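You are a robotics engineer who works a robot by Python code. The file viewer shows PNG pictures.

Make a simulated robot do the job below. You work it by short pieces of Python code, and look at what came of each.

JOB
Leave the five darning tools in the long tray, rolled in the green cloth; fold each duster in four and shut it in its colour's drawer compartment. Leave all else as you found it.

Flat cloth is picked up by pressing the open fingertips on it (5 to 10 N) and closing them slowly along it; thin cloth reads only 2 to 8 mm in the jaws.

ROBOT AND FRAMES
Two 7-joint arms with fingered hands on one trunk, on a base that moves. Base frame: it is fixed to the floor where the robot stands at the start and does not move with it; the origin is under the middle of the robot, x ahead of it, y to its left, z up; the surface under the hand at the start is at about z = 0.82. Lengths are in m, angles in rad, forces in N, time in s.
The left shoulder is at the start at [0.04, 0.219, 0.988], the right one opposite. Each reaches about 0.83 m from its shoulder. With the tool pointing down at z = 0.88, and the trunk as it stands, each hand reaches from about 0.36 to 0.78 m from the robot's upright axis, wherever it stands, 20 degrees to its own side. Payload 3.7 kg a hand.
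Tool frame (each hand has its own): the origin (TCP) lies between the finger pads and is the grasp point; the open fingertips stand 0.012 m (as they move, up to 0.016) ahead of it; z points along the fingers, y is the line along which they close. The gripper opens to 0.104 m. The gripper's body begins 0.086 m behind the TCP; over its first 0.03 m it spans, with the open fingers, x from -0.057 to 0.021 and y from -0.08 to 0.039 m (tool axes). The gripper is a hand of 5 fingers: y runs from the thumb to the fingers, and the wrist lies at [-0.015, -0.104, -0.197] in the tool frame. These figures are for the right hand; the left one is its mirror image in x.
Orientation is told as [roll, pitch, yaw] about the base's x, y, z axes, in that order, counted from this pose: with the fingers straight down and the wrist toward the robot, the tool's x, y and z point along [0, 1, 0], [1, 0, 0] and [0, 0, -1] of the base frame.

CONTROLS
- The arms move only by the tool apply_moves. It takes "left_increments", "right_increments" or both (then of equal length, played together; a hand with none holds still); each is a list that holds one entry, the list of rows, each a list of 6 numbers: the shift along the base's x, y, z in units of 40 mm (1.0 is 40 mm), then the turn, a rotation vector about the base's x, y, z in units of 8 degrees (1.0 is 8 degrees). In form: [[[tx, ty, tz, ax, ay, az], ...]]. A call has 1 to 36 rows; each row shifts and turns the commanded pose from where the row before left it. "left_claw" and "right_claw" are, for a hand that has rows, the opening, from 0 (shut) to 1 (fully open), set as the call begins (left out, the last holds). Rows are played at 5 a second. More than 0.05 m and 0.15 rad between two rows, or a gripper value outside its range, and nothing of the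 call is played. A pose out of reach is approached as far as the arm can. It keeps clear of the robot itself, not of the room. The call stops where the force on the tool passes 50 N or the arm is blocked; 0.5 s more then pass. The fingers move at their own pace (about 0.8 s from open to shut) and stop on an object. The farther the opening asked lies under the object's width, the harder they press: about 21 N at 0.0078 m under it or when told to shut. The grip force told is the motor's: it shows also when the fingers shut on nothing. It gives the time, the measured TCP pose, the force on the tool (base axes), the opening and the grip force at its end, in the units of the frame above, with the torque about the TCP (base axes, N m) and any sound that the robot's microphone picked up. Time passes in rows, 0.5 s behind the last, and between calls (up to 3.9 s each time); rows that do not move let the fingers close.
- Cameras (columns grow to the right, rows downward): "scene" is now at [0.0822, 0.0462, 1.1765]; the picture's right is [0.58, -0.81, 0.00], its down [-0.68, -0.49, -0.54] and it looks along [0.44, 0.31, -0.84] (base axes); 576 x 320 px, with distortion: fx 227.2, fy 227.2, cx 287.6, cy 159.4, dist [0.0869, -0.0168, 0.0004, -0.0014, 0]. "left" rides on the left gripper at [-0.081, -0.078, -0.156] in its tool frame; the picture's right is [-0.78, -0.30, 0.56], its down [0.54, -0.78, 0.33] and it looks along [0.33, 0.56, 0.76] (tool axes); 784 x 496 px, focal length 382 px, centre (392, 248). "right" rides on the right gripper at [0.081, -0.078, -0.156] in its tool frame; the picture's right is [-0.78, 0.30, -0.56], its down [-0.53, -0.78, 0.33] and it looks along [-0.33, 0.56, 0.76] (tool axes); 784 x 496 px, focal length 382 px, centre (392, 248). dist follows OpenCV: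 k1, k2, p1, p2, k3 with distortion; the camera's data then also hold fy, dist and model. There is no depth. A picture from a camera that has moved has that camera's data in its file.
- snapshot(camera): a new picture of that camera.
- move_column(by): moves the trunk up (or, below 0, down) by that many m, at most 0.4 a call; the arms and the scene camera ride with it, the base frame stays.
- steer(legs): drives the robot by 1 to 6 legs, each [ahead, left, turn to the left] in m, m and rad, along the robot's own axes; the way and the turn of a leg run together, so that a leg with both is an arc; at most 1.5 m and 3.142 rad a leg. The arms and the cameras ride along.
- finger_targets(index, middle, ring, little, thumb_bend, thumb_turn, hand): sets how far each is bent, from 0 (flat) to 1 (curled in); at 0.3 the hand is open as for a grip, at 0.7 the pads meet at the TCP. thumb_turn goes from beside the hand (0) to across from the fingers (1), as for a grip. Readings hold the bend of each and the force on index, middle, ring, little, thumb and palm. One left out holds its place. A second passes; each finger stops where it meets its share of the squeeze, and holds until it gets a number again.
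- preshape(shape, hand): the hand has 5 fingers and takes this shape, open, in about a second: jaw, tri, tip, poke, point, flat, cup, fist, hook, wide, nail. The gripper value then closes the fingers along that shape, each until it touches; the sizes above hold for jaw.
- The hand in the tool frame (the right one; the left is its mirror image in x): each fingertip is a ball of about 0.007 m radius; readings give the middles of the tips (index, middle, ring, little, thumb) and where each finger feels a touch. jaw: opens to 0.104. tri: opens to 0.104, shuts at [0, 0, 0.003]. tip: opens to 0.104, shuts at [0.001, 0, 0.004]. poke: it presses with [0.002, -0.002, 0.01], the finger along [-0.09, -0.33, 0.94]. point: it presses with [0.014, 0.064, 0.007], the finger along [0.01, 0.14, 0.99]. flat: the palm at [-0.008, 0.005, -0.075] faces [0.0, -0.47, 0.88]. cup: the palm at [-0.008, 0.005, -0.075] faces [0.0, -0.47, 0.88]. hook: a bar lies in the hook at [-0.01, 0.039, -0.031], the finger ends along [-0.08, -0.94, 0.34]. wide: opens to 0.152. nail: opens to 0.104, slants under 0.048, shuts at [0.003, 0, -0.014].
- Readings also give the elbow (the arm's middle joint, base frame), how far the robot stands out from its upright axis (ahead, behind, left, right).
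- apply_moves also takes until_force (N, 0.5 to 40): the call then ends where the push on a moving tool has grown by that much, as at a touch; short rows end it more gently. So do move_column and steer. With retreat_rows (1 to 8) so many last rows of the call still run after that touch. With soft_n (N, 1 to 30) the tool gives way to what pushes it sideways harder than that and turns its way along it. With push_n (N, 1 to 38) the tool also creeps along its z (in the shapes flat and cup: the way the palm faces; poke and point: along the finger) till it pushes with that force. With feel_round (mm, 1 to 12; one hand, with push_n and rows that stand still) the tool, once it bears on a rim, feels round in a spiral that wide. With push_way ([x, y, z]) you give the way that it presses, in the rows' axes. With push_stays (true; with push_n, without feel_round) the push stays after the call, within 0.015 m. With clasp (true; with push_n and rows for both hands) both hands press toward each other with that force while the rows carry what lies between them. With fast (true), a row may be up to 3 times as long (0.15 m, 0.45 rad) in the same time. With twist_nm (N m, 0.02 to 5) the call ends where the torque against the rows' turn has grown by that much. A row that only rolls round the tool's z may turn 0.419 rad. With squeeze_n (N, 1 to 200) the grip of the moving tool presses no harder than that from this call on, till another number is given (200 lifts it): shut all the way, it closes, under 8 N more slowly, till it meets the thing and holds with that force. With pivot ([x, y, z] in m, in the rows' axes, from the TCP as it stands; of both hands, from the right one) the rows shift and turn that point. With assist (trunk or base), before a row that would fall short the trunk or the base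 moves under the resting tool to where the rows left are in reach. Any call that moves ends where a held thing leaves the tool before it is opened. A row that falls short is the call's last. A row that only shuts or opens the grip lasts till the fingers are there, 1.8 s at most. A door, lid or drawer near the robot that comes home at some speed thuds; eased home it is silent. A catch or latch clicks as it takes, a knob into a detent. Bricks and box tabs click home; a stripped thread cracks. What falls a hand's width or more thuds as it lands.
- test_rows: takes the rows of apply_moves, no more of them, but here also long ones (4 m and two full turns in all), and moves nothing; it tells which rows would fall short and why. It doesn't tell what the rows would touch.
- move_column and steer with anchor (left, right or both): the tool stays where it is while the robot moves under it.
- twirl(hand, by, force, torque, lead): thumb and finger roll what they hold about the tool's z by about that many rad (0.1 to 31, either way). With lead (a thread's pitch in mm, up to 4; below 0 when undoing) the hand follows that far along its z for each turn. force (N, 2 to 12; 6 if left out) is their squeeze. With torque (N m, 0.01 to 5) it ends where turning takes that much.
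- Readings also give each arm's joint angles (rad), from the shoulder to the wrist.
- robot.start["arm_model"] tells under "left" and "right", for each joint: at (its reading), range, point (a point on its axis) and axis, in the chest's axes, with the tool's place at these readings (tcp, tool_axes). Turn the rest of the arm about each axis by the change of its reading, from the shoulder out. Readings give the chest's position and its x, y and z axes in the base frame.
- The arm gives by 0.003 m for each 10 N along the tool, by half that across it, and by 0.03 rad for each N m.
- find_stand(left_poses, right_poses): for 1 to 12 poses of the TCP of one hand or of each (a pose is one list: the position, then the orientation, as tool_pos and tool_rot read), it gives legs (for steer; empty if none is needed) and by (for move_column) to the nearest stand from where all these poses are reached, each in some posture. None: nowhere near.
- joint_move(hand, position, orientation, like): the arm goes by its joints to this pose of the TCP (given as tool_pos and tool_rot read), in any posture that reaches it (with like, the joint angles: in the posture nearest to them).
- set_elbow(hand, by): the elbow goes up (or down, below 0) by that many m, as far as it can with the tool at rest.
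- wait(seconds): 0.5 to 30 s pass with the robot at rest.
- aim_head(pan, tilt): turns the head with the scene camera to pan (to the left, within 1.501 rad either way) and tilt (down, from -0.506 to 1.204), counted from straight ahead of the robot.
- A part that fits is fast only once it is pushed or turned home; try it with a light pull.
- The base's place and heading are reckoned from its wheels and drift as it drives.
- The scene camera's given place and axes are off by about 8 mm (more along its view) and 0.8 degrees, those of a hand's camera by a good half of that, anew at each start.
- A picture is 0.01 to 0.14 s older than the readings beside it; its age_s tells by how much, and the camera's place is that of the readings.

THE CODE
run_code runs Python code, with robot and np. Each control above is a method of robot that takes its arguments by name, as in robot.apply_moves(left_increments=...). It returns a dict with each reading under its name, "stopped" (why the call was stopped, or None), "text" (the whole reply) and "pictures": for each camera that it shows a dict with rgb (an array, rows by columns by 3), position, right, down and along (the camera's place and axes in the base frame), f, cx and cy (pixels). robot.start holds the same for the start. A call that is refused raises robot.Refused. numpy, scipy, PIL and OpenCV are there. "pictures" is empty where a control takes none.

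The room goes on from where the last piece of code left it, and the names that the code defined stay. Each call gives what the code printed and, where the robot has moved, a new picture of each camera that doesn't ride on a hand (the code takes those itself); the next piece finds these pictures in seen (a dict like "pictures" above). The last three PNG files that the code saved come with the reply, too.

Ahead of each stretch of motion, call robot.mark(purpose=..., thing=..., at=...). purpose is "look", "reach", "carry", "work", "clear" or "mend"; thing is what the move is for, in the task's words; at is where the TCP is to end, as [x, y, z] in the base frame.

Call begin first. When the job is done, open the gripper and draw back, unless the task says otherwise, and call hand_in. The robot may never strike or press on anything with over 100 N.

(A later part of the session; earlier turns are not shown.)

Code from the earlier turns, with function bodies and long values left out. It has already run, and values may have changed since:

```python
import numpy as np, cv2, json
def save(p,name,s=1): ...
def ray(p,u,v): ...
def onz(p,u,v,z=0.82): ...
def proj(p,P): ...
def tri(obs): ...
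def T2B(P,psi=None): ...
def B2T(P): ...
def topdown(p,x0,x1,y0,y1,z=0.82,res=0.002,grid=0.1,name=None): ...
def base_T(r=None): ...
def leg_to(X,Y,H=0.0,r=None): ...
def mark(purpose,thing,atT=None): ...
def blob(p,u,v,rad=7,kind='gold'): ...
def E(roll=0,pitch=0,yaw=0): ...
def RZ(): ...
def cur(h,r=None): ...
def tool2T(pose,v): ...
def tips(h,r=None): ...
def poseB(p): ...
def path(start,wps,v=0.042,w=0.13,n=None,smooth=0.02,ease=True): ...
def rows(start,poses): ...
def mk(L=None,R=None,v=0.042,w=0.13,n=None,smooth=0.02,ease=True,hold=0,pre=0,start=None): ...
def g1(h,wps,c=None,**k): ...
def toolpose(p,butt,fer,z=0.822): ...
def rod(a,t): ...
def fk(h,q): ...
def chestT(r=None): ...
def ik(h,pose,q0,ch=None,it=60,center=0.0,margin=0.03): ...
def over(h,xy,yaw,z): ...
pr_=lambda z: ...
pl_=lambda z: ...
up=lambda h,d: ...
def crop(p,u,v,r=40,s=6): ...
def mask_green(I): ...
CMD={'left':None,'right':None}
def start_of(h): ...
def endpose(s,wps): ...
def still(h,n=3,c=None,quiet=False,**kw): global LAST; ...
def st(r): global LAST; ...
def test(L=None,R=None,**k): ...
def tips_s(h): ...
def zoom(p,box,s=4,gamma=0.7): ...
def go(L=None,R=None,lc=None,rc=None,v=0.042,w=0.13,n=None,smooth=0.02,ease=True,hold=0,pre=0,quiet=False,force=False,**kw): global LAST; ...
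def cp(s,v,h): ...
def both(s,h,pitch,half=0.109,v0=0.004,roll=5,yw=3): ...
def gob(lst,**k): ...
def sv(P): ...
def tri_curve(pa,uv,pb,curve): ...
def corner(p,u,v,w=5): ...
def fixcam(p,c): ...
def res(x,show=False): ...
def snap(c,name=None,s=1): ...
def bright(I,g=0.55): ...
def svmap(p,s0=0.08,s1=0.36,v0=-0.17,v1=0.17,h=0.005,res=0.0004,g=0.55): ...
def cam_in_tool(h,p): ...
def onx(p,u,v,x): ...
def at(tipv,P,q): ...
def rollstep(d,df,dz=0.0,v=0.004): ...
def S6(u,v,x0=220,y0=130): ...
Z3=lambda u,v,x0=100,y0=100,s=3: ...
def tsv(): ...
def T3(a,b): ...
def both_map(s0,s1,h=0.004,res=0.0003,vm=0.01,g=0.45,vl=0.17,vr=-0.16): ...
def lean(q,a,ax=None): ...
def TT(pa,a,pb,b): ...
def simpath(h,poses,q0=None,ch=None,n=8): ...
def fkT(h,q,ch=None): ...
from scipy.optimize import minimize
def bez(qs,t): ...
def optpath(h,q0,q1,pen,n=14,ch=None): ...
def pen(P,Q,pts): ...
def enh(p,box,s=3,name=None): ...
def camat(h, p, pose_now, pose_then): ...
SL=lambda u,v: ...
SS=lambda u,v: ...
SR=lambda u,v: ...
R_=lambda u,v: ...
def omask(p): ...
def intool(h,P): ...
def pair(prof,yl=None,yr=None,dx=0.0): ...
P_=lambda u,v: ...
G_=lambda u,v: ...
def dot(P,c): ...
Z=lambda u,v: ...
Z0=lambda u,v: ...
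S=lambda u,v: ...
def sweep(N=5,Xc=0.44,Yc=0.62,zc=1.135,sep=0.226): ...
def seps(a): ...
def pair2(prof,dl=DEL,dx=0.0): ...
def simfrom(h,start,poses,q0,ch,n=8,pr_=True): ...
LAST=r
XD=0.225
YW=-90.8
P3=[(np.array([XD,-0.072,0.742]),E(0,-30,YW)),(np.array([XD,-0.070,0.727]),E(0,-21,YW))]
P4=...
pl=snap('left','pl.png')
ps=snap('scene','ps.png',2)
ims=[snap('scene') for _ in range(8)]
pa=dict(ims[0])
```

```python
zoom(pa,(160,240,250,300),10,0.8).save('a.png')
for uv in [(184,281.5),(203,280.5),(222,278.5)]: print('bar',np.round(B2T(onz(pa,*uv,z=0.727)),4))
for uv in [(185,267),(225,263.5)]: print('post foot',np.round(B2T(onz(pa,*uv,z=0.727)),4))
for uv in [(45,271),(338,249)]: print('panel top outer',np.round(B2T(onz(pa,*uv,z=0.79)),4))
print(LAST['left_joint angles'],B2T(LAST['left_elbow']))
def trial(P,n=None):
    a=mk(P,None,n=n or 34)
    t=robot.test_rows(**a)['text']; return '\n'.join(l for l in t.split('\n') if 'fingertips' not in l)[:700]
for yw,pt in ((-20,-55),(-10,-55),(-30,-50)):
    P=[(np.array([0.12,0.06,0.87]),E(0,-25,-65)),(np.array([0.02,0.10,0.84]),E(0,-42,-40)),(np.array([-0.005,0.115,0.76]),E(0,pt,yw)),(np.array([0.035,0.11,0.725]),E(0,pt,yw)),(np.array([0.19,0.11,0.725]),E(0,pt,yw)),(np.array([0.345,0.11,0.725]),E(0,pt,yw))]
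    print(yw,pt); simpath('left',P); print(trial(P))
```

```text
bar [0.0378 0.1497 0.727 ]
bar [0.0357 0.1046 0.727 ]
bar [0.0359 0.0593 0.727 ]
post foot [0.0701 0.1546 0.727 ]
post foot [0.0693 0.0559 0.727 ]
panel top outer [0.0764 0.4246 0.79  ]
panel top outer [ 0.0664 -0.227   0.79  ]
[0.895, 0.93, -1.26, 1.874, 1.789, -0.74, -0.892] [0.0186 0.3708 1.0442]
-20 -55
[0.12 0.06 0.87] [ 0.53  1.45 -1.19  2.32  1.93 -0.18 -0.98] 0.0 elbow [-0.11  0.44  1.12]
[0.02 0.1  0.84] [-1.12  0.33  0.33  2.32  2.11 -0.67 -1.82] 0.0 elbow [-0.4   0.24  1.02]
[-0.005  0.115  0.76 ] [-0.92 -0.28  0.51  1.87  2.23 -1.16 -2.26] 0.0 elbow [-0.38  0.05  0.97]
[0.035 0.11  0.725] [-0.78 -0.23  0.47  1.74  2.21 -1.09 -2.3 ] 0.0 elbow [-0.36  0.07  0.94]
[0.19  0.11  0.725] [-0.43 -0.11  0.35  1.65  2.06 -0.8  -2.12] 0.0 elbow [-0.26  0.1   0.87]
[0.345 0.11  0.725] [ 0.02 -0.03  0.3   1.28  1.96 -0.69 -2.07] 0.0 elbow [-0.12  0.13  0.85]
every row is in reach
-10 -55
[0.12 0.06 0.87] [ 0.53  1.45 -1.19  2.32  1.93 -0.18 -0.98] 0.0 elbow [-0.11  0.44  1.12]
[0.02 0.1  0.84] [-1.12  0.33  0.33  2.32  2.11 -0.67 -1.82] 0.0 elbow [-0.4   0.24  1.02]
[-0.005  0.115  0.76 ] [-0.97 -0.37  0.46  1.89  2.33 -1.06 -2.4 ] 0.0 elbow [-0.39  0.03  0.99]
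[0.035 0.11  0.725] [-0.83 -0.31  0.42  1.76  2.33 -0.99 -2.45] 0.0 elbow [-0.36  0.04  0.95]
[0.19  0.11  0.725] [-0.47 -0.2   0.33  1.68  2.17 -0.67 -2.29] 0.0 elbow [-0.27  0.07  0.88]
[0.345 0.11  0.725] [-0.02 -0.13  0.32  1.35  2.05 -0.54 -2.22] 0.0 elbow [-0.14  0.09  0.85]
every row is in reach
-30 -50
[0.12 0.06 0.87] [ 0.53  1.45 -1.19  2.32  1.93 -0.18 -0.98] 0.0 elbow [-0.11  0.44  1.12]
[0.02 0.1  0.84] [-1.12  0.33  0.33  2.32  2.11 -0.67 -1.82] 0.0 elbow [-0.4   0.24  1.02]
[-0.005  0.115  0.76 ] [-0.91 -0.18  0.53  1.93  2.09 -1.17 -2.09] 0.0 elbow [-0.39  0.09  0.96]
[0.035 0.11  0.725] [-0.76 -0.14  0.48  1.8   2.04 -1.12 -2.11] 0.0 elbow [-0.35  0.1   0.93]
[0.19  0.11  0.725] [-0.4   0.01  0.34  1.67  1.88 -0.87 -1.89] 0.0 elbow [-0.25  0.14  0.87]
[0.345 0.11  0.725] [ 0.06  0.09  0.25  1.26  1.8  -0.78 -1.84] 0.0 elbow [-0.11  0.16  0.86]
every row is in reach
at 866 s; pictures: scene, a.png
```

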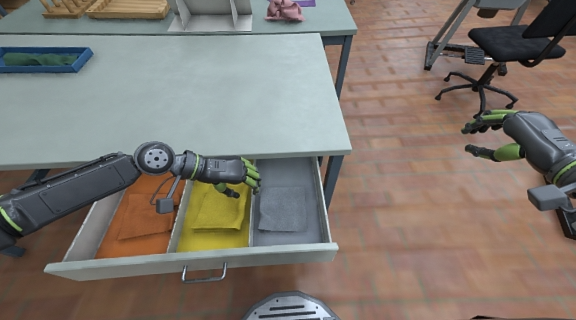

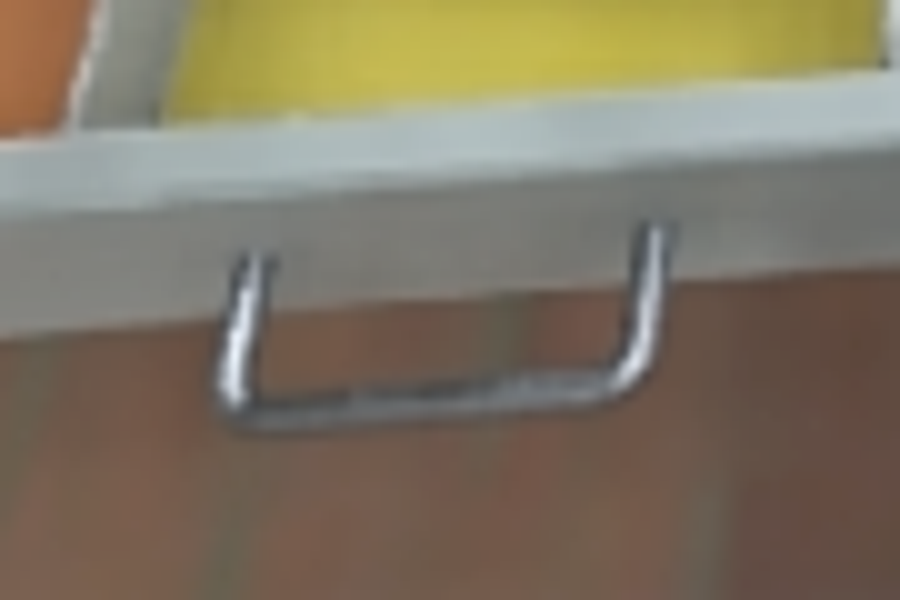

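```python
def onX(p,u,v,X):
    a=B2T(onz(p,u,v,z=0.9)); b=B2T(onz(p,u,v,z=0.6)); t=(X-a[0])/(b[0]-a[0]); return a+(b-a)*t
print(np.round(onX(pa,66,280.5,0.076),3),np.round(onX(pa,200,268.5,0.071),3),np.round(onX(pa,333.5,259.5,0.067),3))
q0=np.array(LAST['left_joint angles'])
for yw,pt,Yp in ((-22,-56,0.215),(-30,-56,0.215)):
    G=(np.array([0.025,Yp,0.715]),E(0,pt,yw))
    qg,e,pts=ik('left',G,[-0.7,0.1,0.3,1.8,2.0,-1.1,-2.0]); print(np.round(qg,2),e,np.round(pts[3],2))
    for t in np.linspace(0,1,9):
        q=q0+(qg-q0)*t; P=fkT('left',q); print('  ',np.round(P[0],3),np.round(P[1].as_euler('xyz',degrees=True),0))
```

```text
[0.076 0.448 0.696] [0.071 0.128 0.695] [ 0.067 -0.231  0.692]
[-0.58 -0.13  0.84  1.52  2.11 -1.41 -2.1 ] 9.05681780136537e-17 [-0.31  0.1   0.9 ]
   [ 0.208 -0.007  0.841] [  0. -15. -85.]
   [ 0.214 -0.051  0.865] [  3. -25. -91.]
   [ 0.222 -0.074  0.888] [  7. -35. -93.]
   [ 0.234 -0.071  0.9  ] [ 10. -46. -92.]
   [ 0.243 -0.042  0.895] [ 12. -55. -86.]
   [0.239 0.01  0.866] [  9. -62. -74.]
   [0.208 0.077 0.817] [  3. -65. -55.]
   [0.138 0.149 0.761] [ -2. -63. -35.]
   [0.025 0.215 0.715] [  0. -56. -22.]
[-0.55 -0.04  0.82  1.47  2.09 -1.5  -2.06] 3.655395537022157e-16 [-0.3   0.13  0.89]
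   [ 0.208 -0.007  0.841] [  0. -15. -85.]
   [ 0.215 -0.043  0.861] [  3. -24. -90.]
   [ 0.224 -0.061  0.878] [  6. -33. -92.]
   [ 0.234 -0.055  0.886] [  8. -42. -91.]
   [ 0.24  -0.026  0.878] [  9. -51. -86.]
   [0.231 0.022 0.85 ] [  8. -58. -76.]
   [0.198 0.085 0.805] [  4. -62. -61.]
   [0.13  0.152 0.755] [ -1. -61. -44.]
   [0.025 0.215 0.715] [ -0. -56. -30.]
at 866 s; pictures: none, as the robot has not moved
```

```python
HP=np.array([[-0.006,0.025,0.011],[0.043,0.027,-0.005],[0,-0.03,0.011],[0,-0.06,-0.06],[0.057,0.04,-0.07],[0.057,-0.03,-0.11],[-0.02,-0.08,-0.115],[-0.081,-0.10,-0.156],[0.015,-0.15,-0.197]])
def clear(P):
    pts=tool2T((P[0],P[1]),HP); pts=np.vstack([pts,P[2][6]-[0,0,0.05],P[2][5]-[0,0,0.05]])
    dx=np.maximum(0.068-pts[:,0],0); dz=np.maximum(pts[:,2]-0.792,0); d=np.where((dx==0)&(dz==0),-np.minimum(pts[:,0]-0.068,0.792-pts[:,2]),np.hypot(dx,dz))
    dt=np.hypot(np.maximum(0.345-pts[:,0],0),np.maximum(pts[:,2]-0.822,0))
    return min(d.min(),dt.min())
G=(np.array([0.015,0.215,0.722]),E(0,-56,-25))
def cost(x):
    c1,c2,qg=x[:7],x[7:14],x[14:]; ts=np.linspace(0,1,25)[:,None]
    Q=(1-ts)**3*q0+3*(1-ts)**2*ts*c1+3*(1-ts)*ts**2*c2+ts**3*qg
    Ps=[fkT('left',q) for q in Q]; pos=np.array([p[0] for p in Ps])
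    J=24*np.sum(np.diff(Q,axis=0)**2)+24*25*np.sum(np.diff(pos,axis=0)**2)
    J+=3e4*sum(max(0,0.03-clear(p))**2 for p in Ps[1:])
    J+=1e5*np.sum((Ps[-1][0]-G[0])**2)+2e3*(Ps[-1][1]*G[1].inv()).magnitude()**2
    J+=50*np.sum(np.maximum(Q[:,5]+0.55,0)**2)+50*np.sum(np.maximum(Q[:,3]-2.3,0)**2)+50*np.sum(np.maximum(-0.1-Q[:,1],0)**2)
    return J
qg=np.array([-0.7,0.1,0.3,1.8,2.0,-1.1,-2.0]); qg,_,_=ik('left',G,qg,it=12)
x0_=np.r_[q0+(qg-q0)/3,q0+2*(qg-q0)/3,qg]
sol=minimize(cost,x0_,method='BFGS',options=dict(maxiter=120)); x=sol.x; print(sol.fun)
ts=np.linspace(0,1,13)[:,None]; Q=(1-ts)**3*q0+3*(1-ts)**2*ts*x[:7]+3*(1-ts)*ts**2*x[7:14]+ts**3*x[14:]
WP=[]
for q in Q:
    P=fkT('left',q); WP.append((P[0],P[1])); print(np.round(P[0],3),np.round(P[1].as_euler('xyz',degrees=True),0),np.round(q,2),round(clear(P),3),np.round(P[2][3],2))
print(); simpath('left',WP[1:],n=4)
```

```text
17.047358811703692
[ 0.208 -0.007  0.841] [  0. -15. -85.] [ 0.9   0.93 -1.26  1.87  1.79 -0.74 -0.89] 0.031 [0.02 0.37 1.05]
[0.19  0.006 0.848] [ -3. -17. -87.] [ 0.74  0.95 -1.07  1.88  1.85 -0.87 -0.97] 0.036 [-0.    0.37  1.03]
[0.166 0.013 0.853] [ -6. -21. -89.] [ 0.57  0.93 -0.86  1.89  1.92 -1.01 -1.06] 0.041 [-0.02  0.37  1.01]
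[0.142 0.018 0.859] [ -8. -27. -92.] [ 0.38  0.89 -0.65  1.88  1.98 -1.14 -1.15] 0.044 [-0.05  0.37  0.98]
[0.118 0.025 0.863] [ -8. -34. -94.] [ 0.19  0.82 -0.43  1.88  2.03 -1.27 -1.26] 0.045 [-0.08  0.35  0.96]
[0.096 0.038 0.864] [ -7. -42. -95.] [-0.    0.74 -0.22  1.87  2.08 -1.39 -1.36] 0.044 [-0.12  0.34  0.93]
[0.076 0.057 0.86 ] [ -5. -49. -92.] [-0.19  0.63 -0.01  1.85  2.13 -1.49 -1.48] 0.038 [-0.17  0.32  0.92]
[0.057 0.081 0.85 ] [ -3. -56. -87.] [-0.35  0.52  0.18  1.82  2.17 -1.57 -1.59] 0.03 [-0.22  0.29  0.91]
[0.038 0.108 0.836] [ -2. -60. -78.] [-0.49  0.4   0.35  1.78  2.2  -1.62 -1.7 ] 0.034 [-0.27  0.26  0.91]
[0.02  0.137 0.817] [ -1. -61. -67.] [-0.6   0.28  0.49  1.74  2.22 -1.63 -1.82] 0.05 [-0.3   0.23  0.91]
[0.008 0.166 0.794] [ -0. -61. -54.] [-0.67  0.16  0.61  1.68  2.23 -1.59 -1.93] 0.034 [-0.33  0.19  0.92]
[0.004 0.193 0.763] [  0. -59. -40.] [-0.69  0.05  0.69  1.61  2.23 -1.51 -2.03] 0.03 [-0.34  0.16  0.92]
[0.014 0.215 0.722] [  0. -56. -25.] [-0.66 -0.05  0.74  1.53  2.22 -1.37 -2.13] 0.026 [-0.33  0.13  0.91]

[0.19  0.006 0.848] [ 0.84  0.97 -1.19  1.88  1.91 -0.81 -1.  ] 0.0 elbow [0.01 0.38 1.05]
[0.166 0.013 0.853] [ 0.75  1.   -1.11  1.89  2.04 -0.88 -1.12] 0.0 elbow [-0.01  0.38  1.04]
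[0.142 0.018 0.859] [ 0.62  1.02 -0.99  1.88  2.16 -0.96 -1.27] 0.0 elbow [-0.03  0.39  1.03]
[0.118 0.025 0.863] [ 0.44  1.03 -0.84  1.88  2.28 -1.04 -1.42] 0.0 elbow [-0.05  0.39  1.02]
[0.096 0.038 0.864] [ 0.2   1.02 -0.63  1.87  2.37 -1.13 -1.58] 0.0 elbow [-0.09  0.39  1.  ]
[0.076 0.057 0.86 ] [-0.1   0.96 -0.35  1.85  2.42 -1.22 -1.71] 0.0 elbow [-0.14  0.38  0.98]
[0.057 0.081 0.85 ] [-0.38  0.8  -0.05  1.82  2.4  -1.34 -1.79] 0.0 elbow [-0.21  0.36  0.96]
[0.038 0.108 0.836] [-0.55  0.59  0.2   1.78  2.36 -1.46 -1.84] 0.0 elbow [-0.26  0.31  0.94]
[0.02  0.137 0.817] [-0.65  0.38  0.41  1.74  2.31 -1.53 -1.89] 0.0 elbow [-0.31  0.26  0.93]
[0.008 0.166 0.794] [-0.69  0.19  0.58  1.68  2.26 -1.56 -1.95] 0.0 elbow [-0.33  0.2   0.92]
[0.004 0.193 0.763] [-0.68  0.03  0.72  1.61  2.2  -1.53 -2.01] 0.0 elbow [-0.33  0.16  0.91]
[0.014 0.215 0.722] [-0.61 -0.1   0.82  1.53  2.14 -1.43 -2.09] 0.0 elbow [-0.32  0.12  0.9 ]
at 866 s; pictures: none, as the robot has not moved
```

```python
mark('reach','drawer front',WP[-1][0])
r=go(WP[1:],lc=0.0,n=20,hold=1)
print(r['left_joint angles'],np.round(B2T(r['left_elbow']),3))
print(np.round(tips('left'),4))
pl=snap('left','pl.png'); ps=snap('scene','ps.png',2)
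ims=[snap('scene') for _ in range(8)]
pa=dict(ims[0]); pa['rgb']=np.mean([p['rgb'].astype(float) for p in ims],0).round().astype(np.uint8)
topdown(pa,0.08,0.38,-0.25,0.46,z=0.69,res=0.0006,grid=0.05,name='c.png')
```

```text
t=871.3 stop=None
 l T[0.0124 0.2147 0.7207] e[  0.5 -56.3 -25.2] F[ 0.2  0.4 -0.5] w=0.0000 g=7.8 ff=[0.0, 0.1, 0.1, 0.0, 0.0, 0.0]
 r T[ 0.2007 -0.4965  1.003 ] e[  7.3 -38.2  -0.5] F[ 0.3 -0.6 -0.1] w=0.0195 g=0.0 ff=[0.0, 0.0, 0.0, 0.0, 0.1, 0.0]
[-0.81, 0.178, 0.438, 1.532, 2.571, -1.175, -2.358] [-0.36   0.198  0.941]
[[0.0159 0.207  0.7206]
 [0.0214 0.2233 0.7216]
 [0.0255 0.239  0.7243]
 [0.0239 0.256  0.732 ]
 [0.012  0.2159 0.7165]]
at 872 s; pictures: scene, pl.png, ps.png, c.png
```

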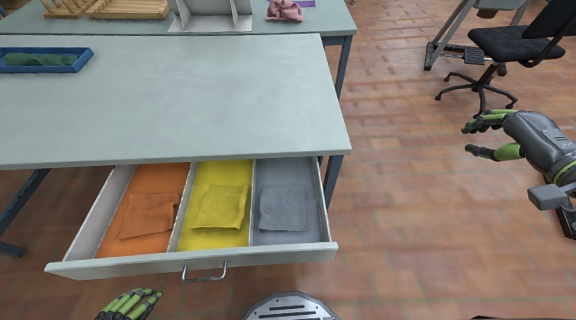

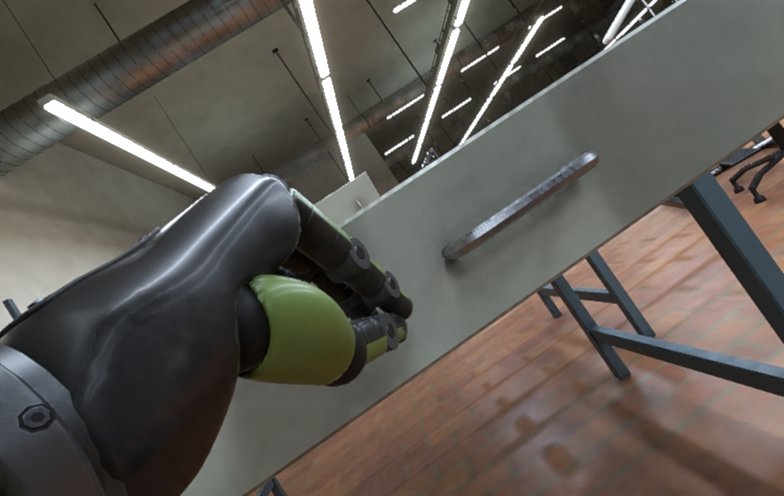

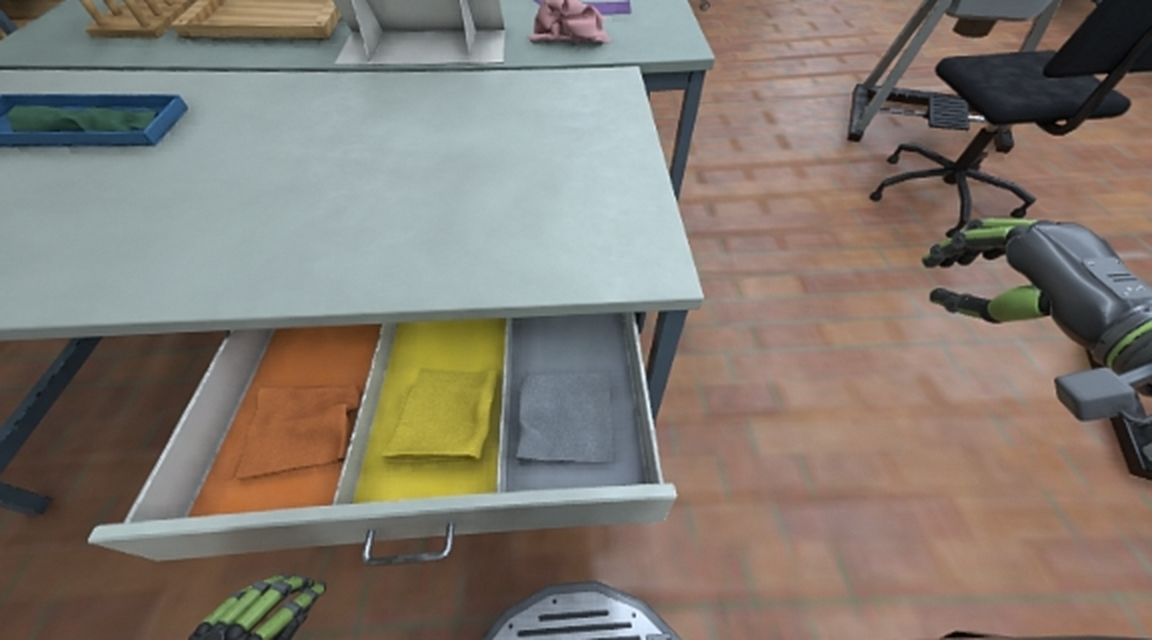

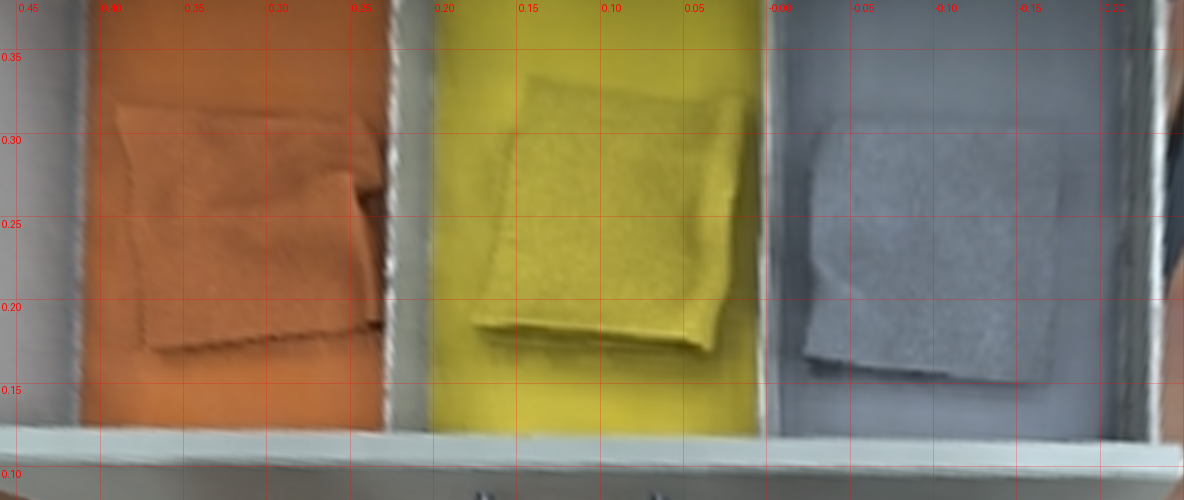

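```python
def onX(p,u,v,X):
    o=B2T(p['position']); d=ray(p,u,v); d=d[1] if isinstance(d,tuple) else d
    d=B2T(np.array(p['position'])+d)-o; return o+d*(X-o[0])/d[0]
print('bottom',np.round(onX(pl,420,372,0.072),3),'top',np.round(onX(pl,400,184,0.072),3),'handle',np.round(TT(pl,(592,158),pa,(222.5,278.5))[0],3),np.round(TT(pl,(449,254),pa,(184,281.5))[0],3))
PP=[(np.array([0.06,0.214,0.718]),E(0,-57,-24)),(np.array([0.19,0.212,0.716]),E(0,-59,-19)),(np.array([0.318,0.210,0.714]),E(0,-61,-14))]
PE=[(np.array([0.385,0.209,0.714]),E(0,-61,-14))]
print(simpath('left',PP+PE)); print(trial(PP+PE))
```

```text
bottom [0.072 0.218 0.673] top [0.072 0.161 0.782] handle [0.036 0.06  0.726] [0.039 0.159 0.724]
[0.06  0.214 0.718] [-0.54 -0.05  0.73  1.51  2.15 -1.32 -2.09] 0.0 elbow [-0.3   0.13  0.89]
[0.19  0.212 0.716] [-0.24 -0.06  0.7   1.4   2.01 -1.14 -2.06] 0.0 elbow [-0.21  0.12  0.86]
[0.318 0.21  0.714] [ 0.09 -0.04  0.69  1.11  1.95 -1.02 -2.18] 0.0 elbow [-0.11  0.13  0.86]
[0.385 0.209 0.714] [ 0.31  0.01  0.74  0.83  1.88 -1.02 -2.27] 0.0 elbow [-0.04  0.14  0.87]
[ 0.314   0.0109  0.7401  0.826   1.8814 -1.0192 -2.2707]
every row is in reach
at 872 s; pictures: scene
```

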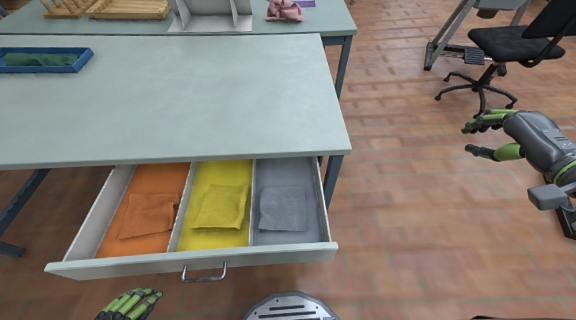

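```python
mark('work','drawer, push it shut',[0.36,0.209,0.714])
r=go(PP,n=28,hold=0)
print(r['left_joint angles'])
pl=snap('left','pl.png'); ps=snap('scene','ps.png',2)
print(np.round(tips('left'),4))
```

```text
t=877.6 stop=None
 l T[0.3159 0.2104 0.7124] e[  0.5 -60.8 -14.4] F[-3.4 -0.3  2. ] w=0.0000 g=7.5 ff=[0.0, 0.5, 1.8, 0.0, 0.0, 0.0]
 r T[ 0.2012 -0.4967  1.0028] e[  7.3 -38.1  -0.6] F[0.6 1.1 0.3] w=0.0195 g=0.1 ff=[0.0, 0.0, 0.0, 0.1, 0.1, 0.0]
[-0.033, 0.169, 0.284, 1.126, 2.457, -0.801, -2.361]
[[0.3187 0.2029 0.7123]
 [0.322  0.2202 0.7132]
 [0.3229 0.2375 0.7147]
 [0.3185 0.2533 0.7231]
 [0.3156 0.2109 0.7057]]
at 878 s; pictures: scene, pl.png, ps.png
```

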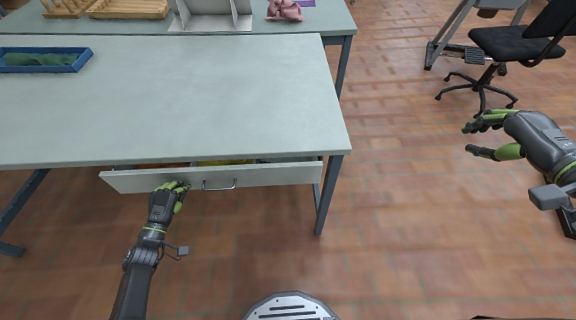

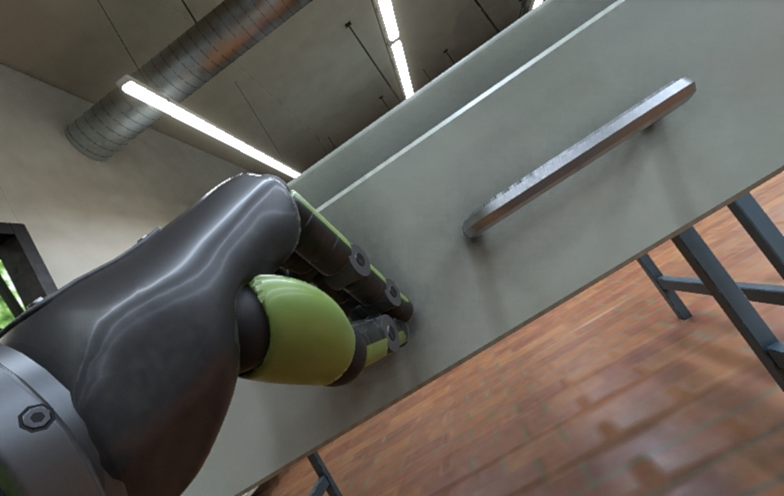

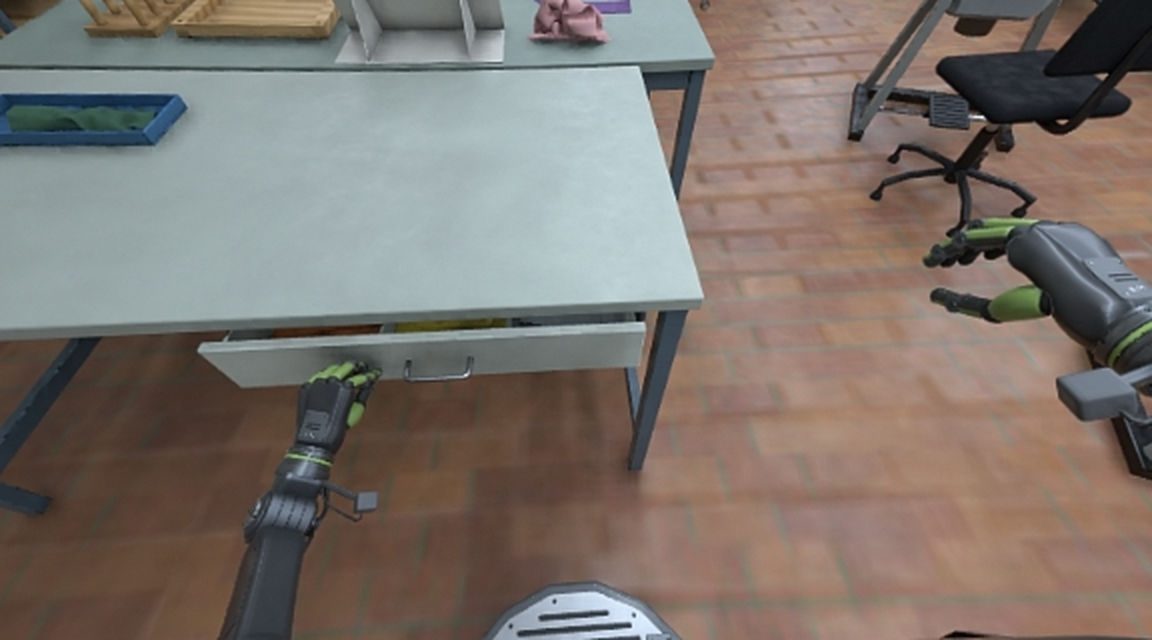

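```python
r=go(PE,n=14,ease=False,until_force=6)
print(r['text'][:900])
pl=snap('left','pl.png'); ps=snap('scene','ps.png',2)
print(np.round(tips('left'),4))
```

```text
!! left off target by [-0.0166  0.002  -0.0009]
t=883.3 stop=stopped in row 13 (left hand): the force on the tool changed by as much as was asked; the commanded pose now lies on the row's line, as far along as the tool got
 l T[0.3684 0.211  0.7131] e[  0.4 -61.  -14.2] F[-2.9  1.2  1.2] w=0.0000 g=7.3 ff=[0.1, 0.0, 1.7, 0.0, 0.0, 0.1]
 r T[ 0.202  -0.4976  1.0018] e[  7.3 -38.1  -0.6] F[-0.2 -0.   0.2] w=0.0195 g=0.0 ff=[0.0, 0.0, 0.1, 0.0, 0.0, 0.0]
 heard: thud
 stopped in row 13 (left hand): the force on the tool changed by as much as was asked; the commanded pose now lies on the row's line, as far along as the tool got
time_s: 883.3
left_tool_pos: [0.251, 0.3424, 0.7131]
left_tool_rot: [0.007, -1.064, 0.171]
left_ft_force: [-3.1, -0.1, 1.2]
left_ft_torque: [0.02, -0.02, 0.08]
left_gripper_width: 0.0
left_grip_force: 7.3
left_shape: jaw
left_bend: [0.69, 0.71, 0.71, 0.71, 0.7, 1.0]
left_finger forces: [0.1, 0.0, 1.7, 0.0, 0.0, 0.1]
left_fingertips: [[-0.0063, 0.0031, 0.0043], [0.011, 0.0024, 0.0027], [0.028, 0.002, -0.0008], [0.0423, 0.0054, -0.0119], [0.0012, -0.0054, 0.0034]]
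left_touch: [-, -, [0.0321, 0.0072, 0.0028], -, -]
left_joint angles: [0.147, 0.171, 0.286, 0.93, 2.417, -0.82, -2.386]
left_elbow: [-0.1517, 0.1368, 0.8637]
right_tool_pos: [0.3866, -0.3728, 1.0018]
right_tool_rot: [0.128, -0.665, 0.408]
right_ft_force: [-0.2, -0.1, 0.2]
right_ft_torque: [0.03, 0.01, -0.06]
right_gripper_width: 0.0195
right_grip_force: 0.0
right_shape: jaw
right_bend: [0.61, 0.62, 0.62, 0.62, 0.63, 1.0]
right_fi
[[0.372  0.2037 0.7137]
 [0.3744 0.2209 0.7139]
 [0.3753 0.2382 0.7153]
 [0.3709 0.2539 0.7237]
 [0.369  0.2121 0.7067]]
at 884 s; pictures: scene, pl.png, ps.png
```

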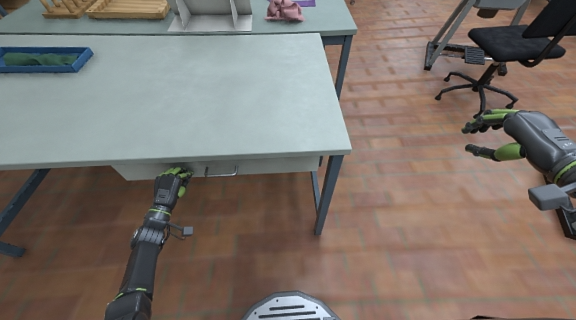

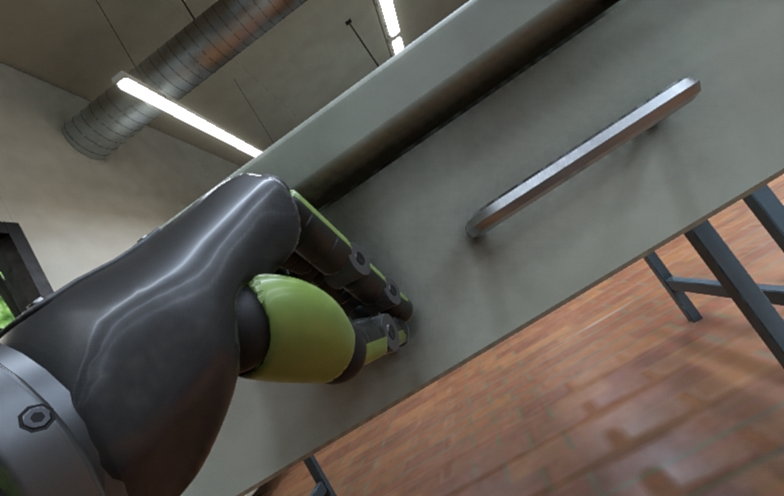

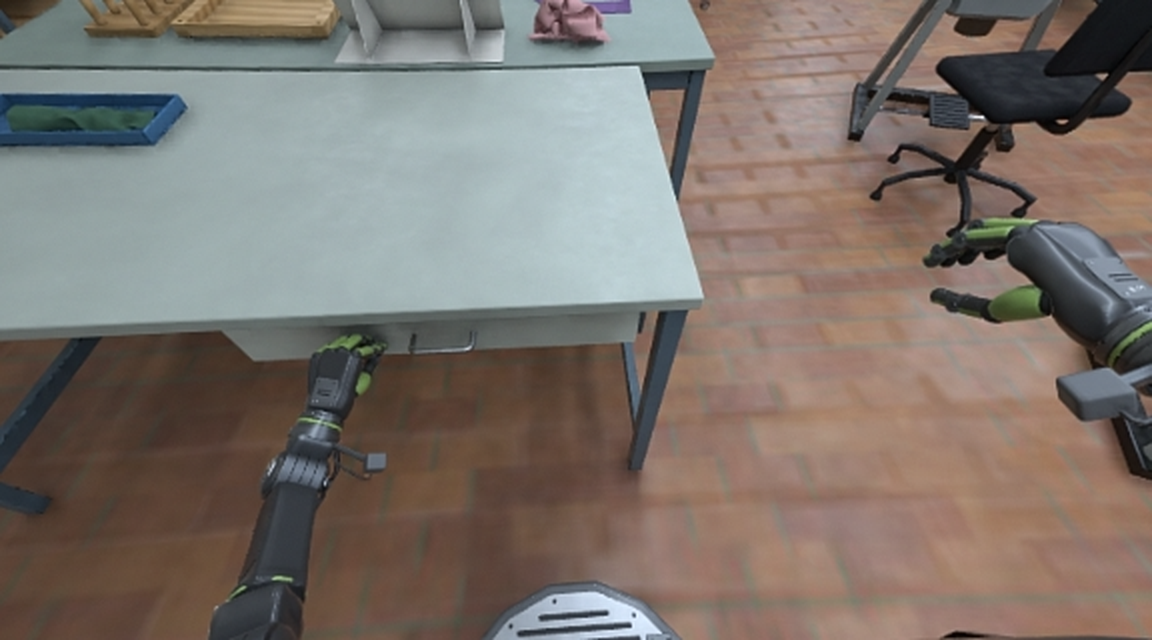

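```python
CMD['left']=None; CMD['right']=None
endL=np.array([0.19,0.24,0.75])
mark('clear','drawer, shut',endL)
r=go([(np.array([0.305,0.213,0.715]),E(0,-60,-15))],n=4,quiet=True)
r=go([(endL,E(0,-52,-20))],[cur('right')],lc=1.0,rc=1.0,n=7,hold=1)
pl=snap('left','pl.png'); pr=snap('right'); ps=snap('scene','ps.png',2)
ims=[snap('scene') for _ in range(8)]
pa=dict(ims[0]); pa['rgb']=np.mean([p['rgb'].astype(float) for p in ims],0).round().astype(np.uint8)
zoom(pa,(0,30,120,90),8,0.8).save('a.png')
```

```text
t=887.9 stop=None
 l T[0.1909 0.2404 0.7488] e[ -0.1 -52.2 -19.9] F[-0.2 -0.4 -0.3] w=0.0965 g=0.1 ff=[0.0, 0.0, 0.0, 0.0, 0.0, 0.1]
 r T[ 0.2037 -0.4972  1.0014] e[  7.2 -38.2  -0.3] F[0.4 0.1 0.3] w=0.0981 g=0.1 ff=[0.1, 0.0, 0.0, 0.0, 0.0, 0.1]
at 890 s; pictures: scene, pl.png, ps.png, a.png
```

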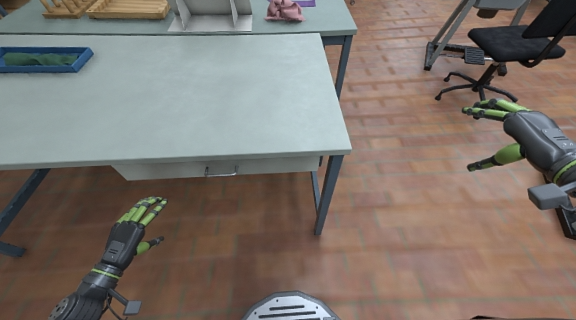

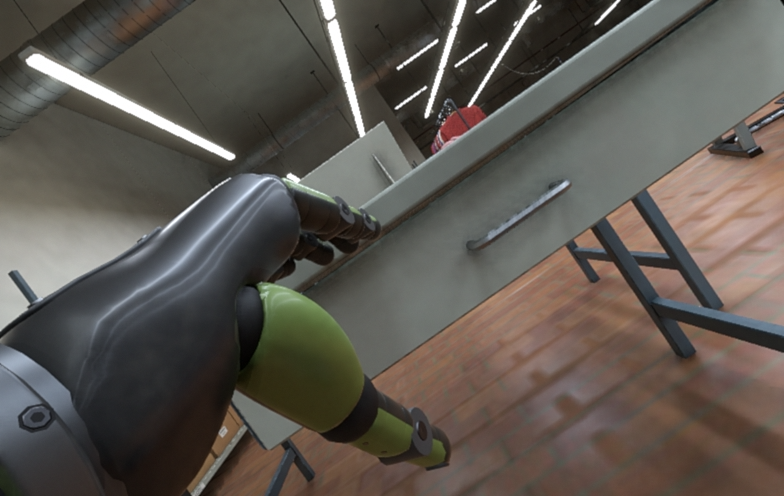

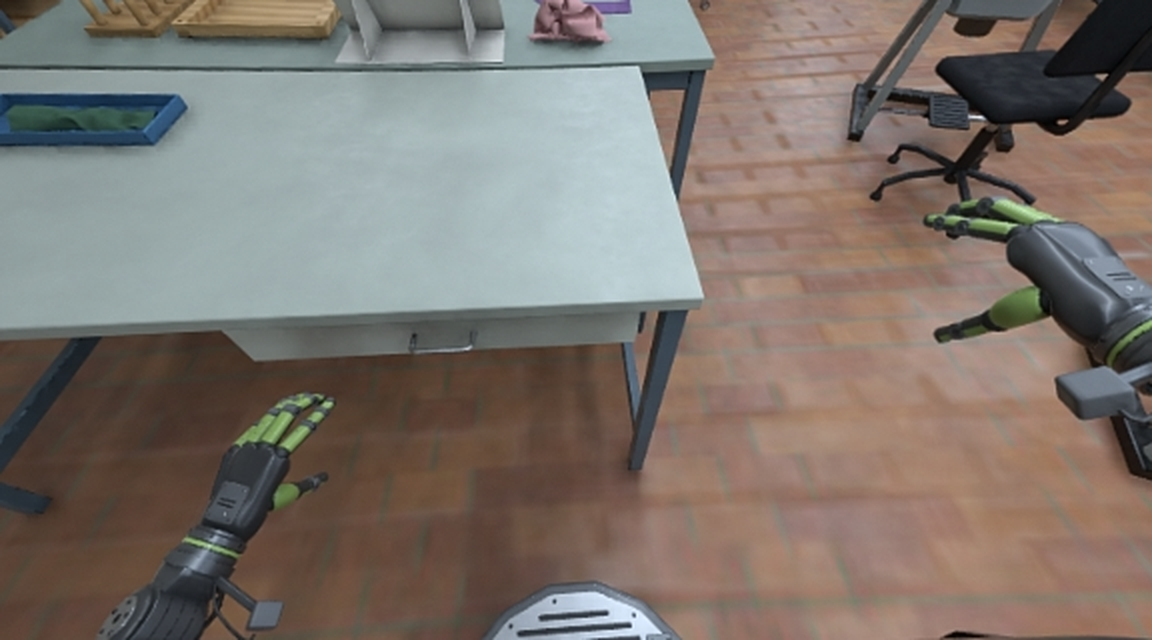

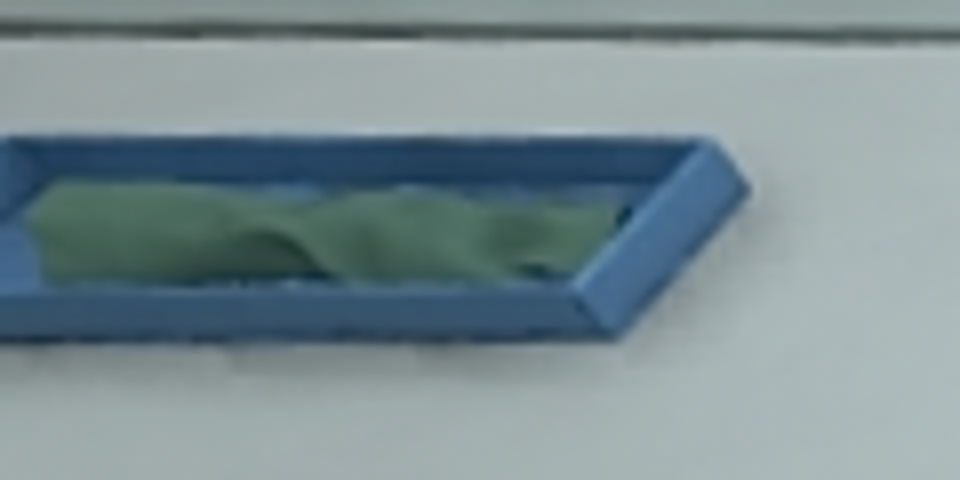

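Request:
hand_in()

```text
Handed in.
```

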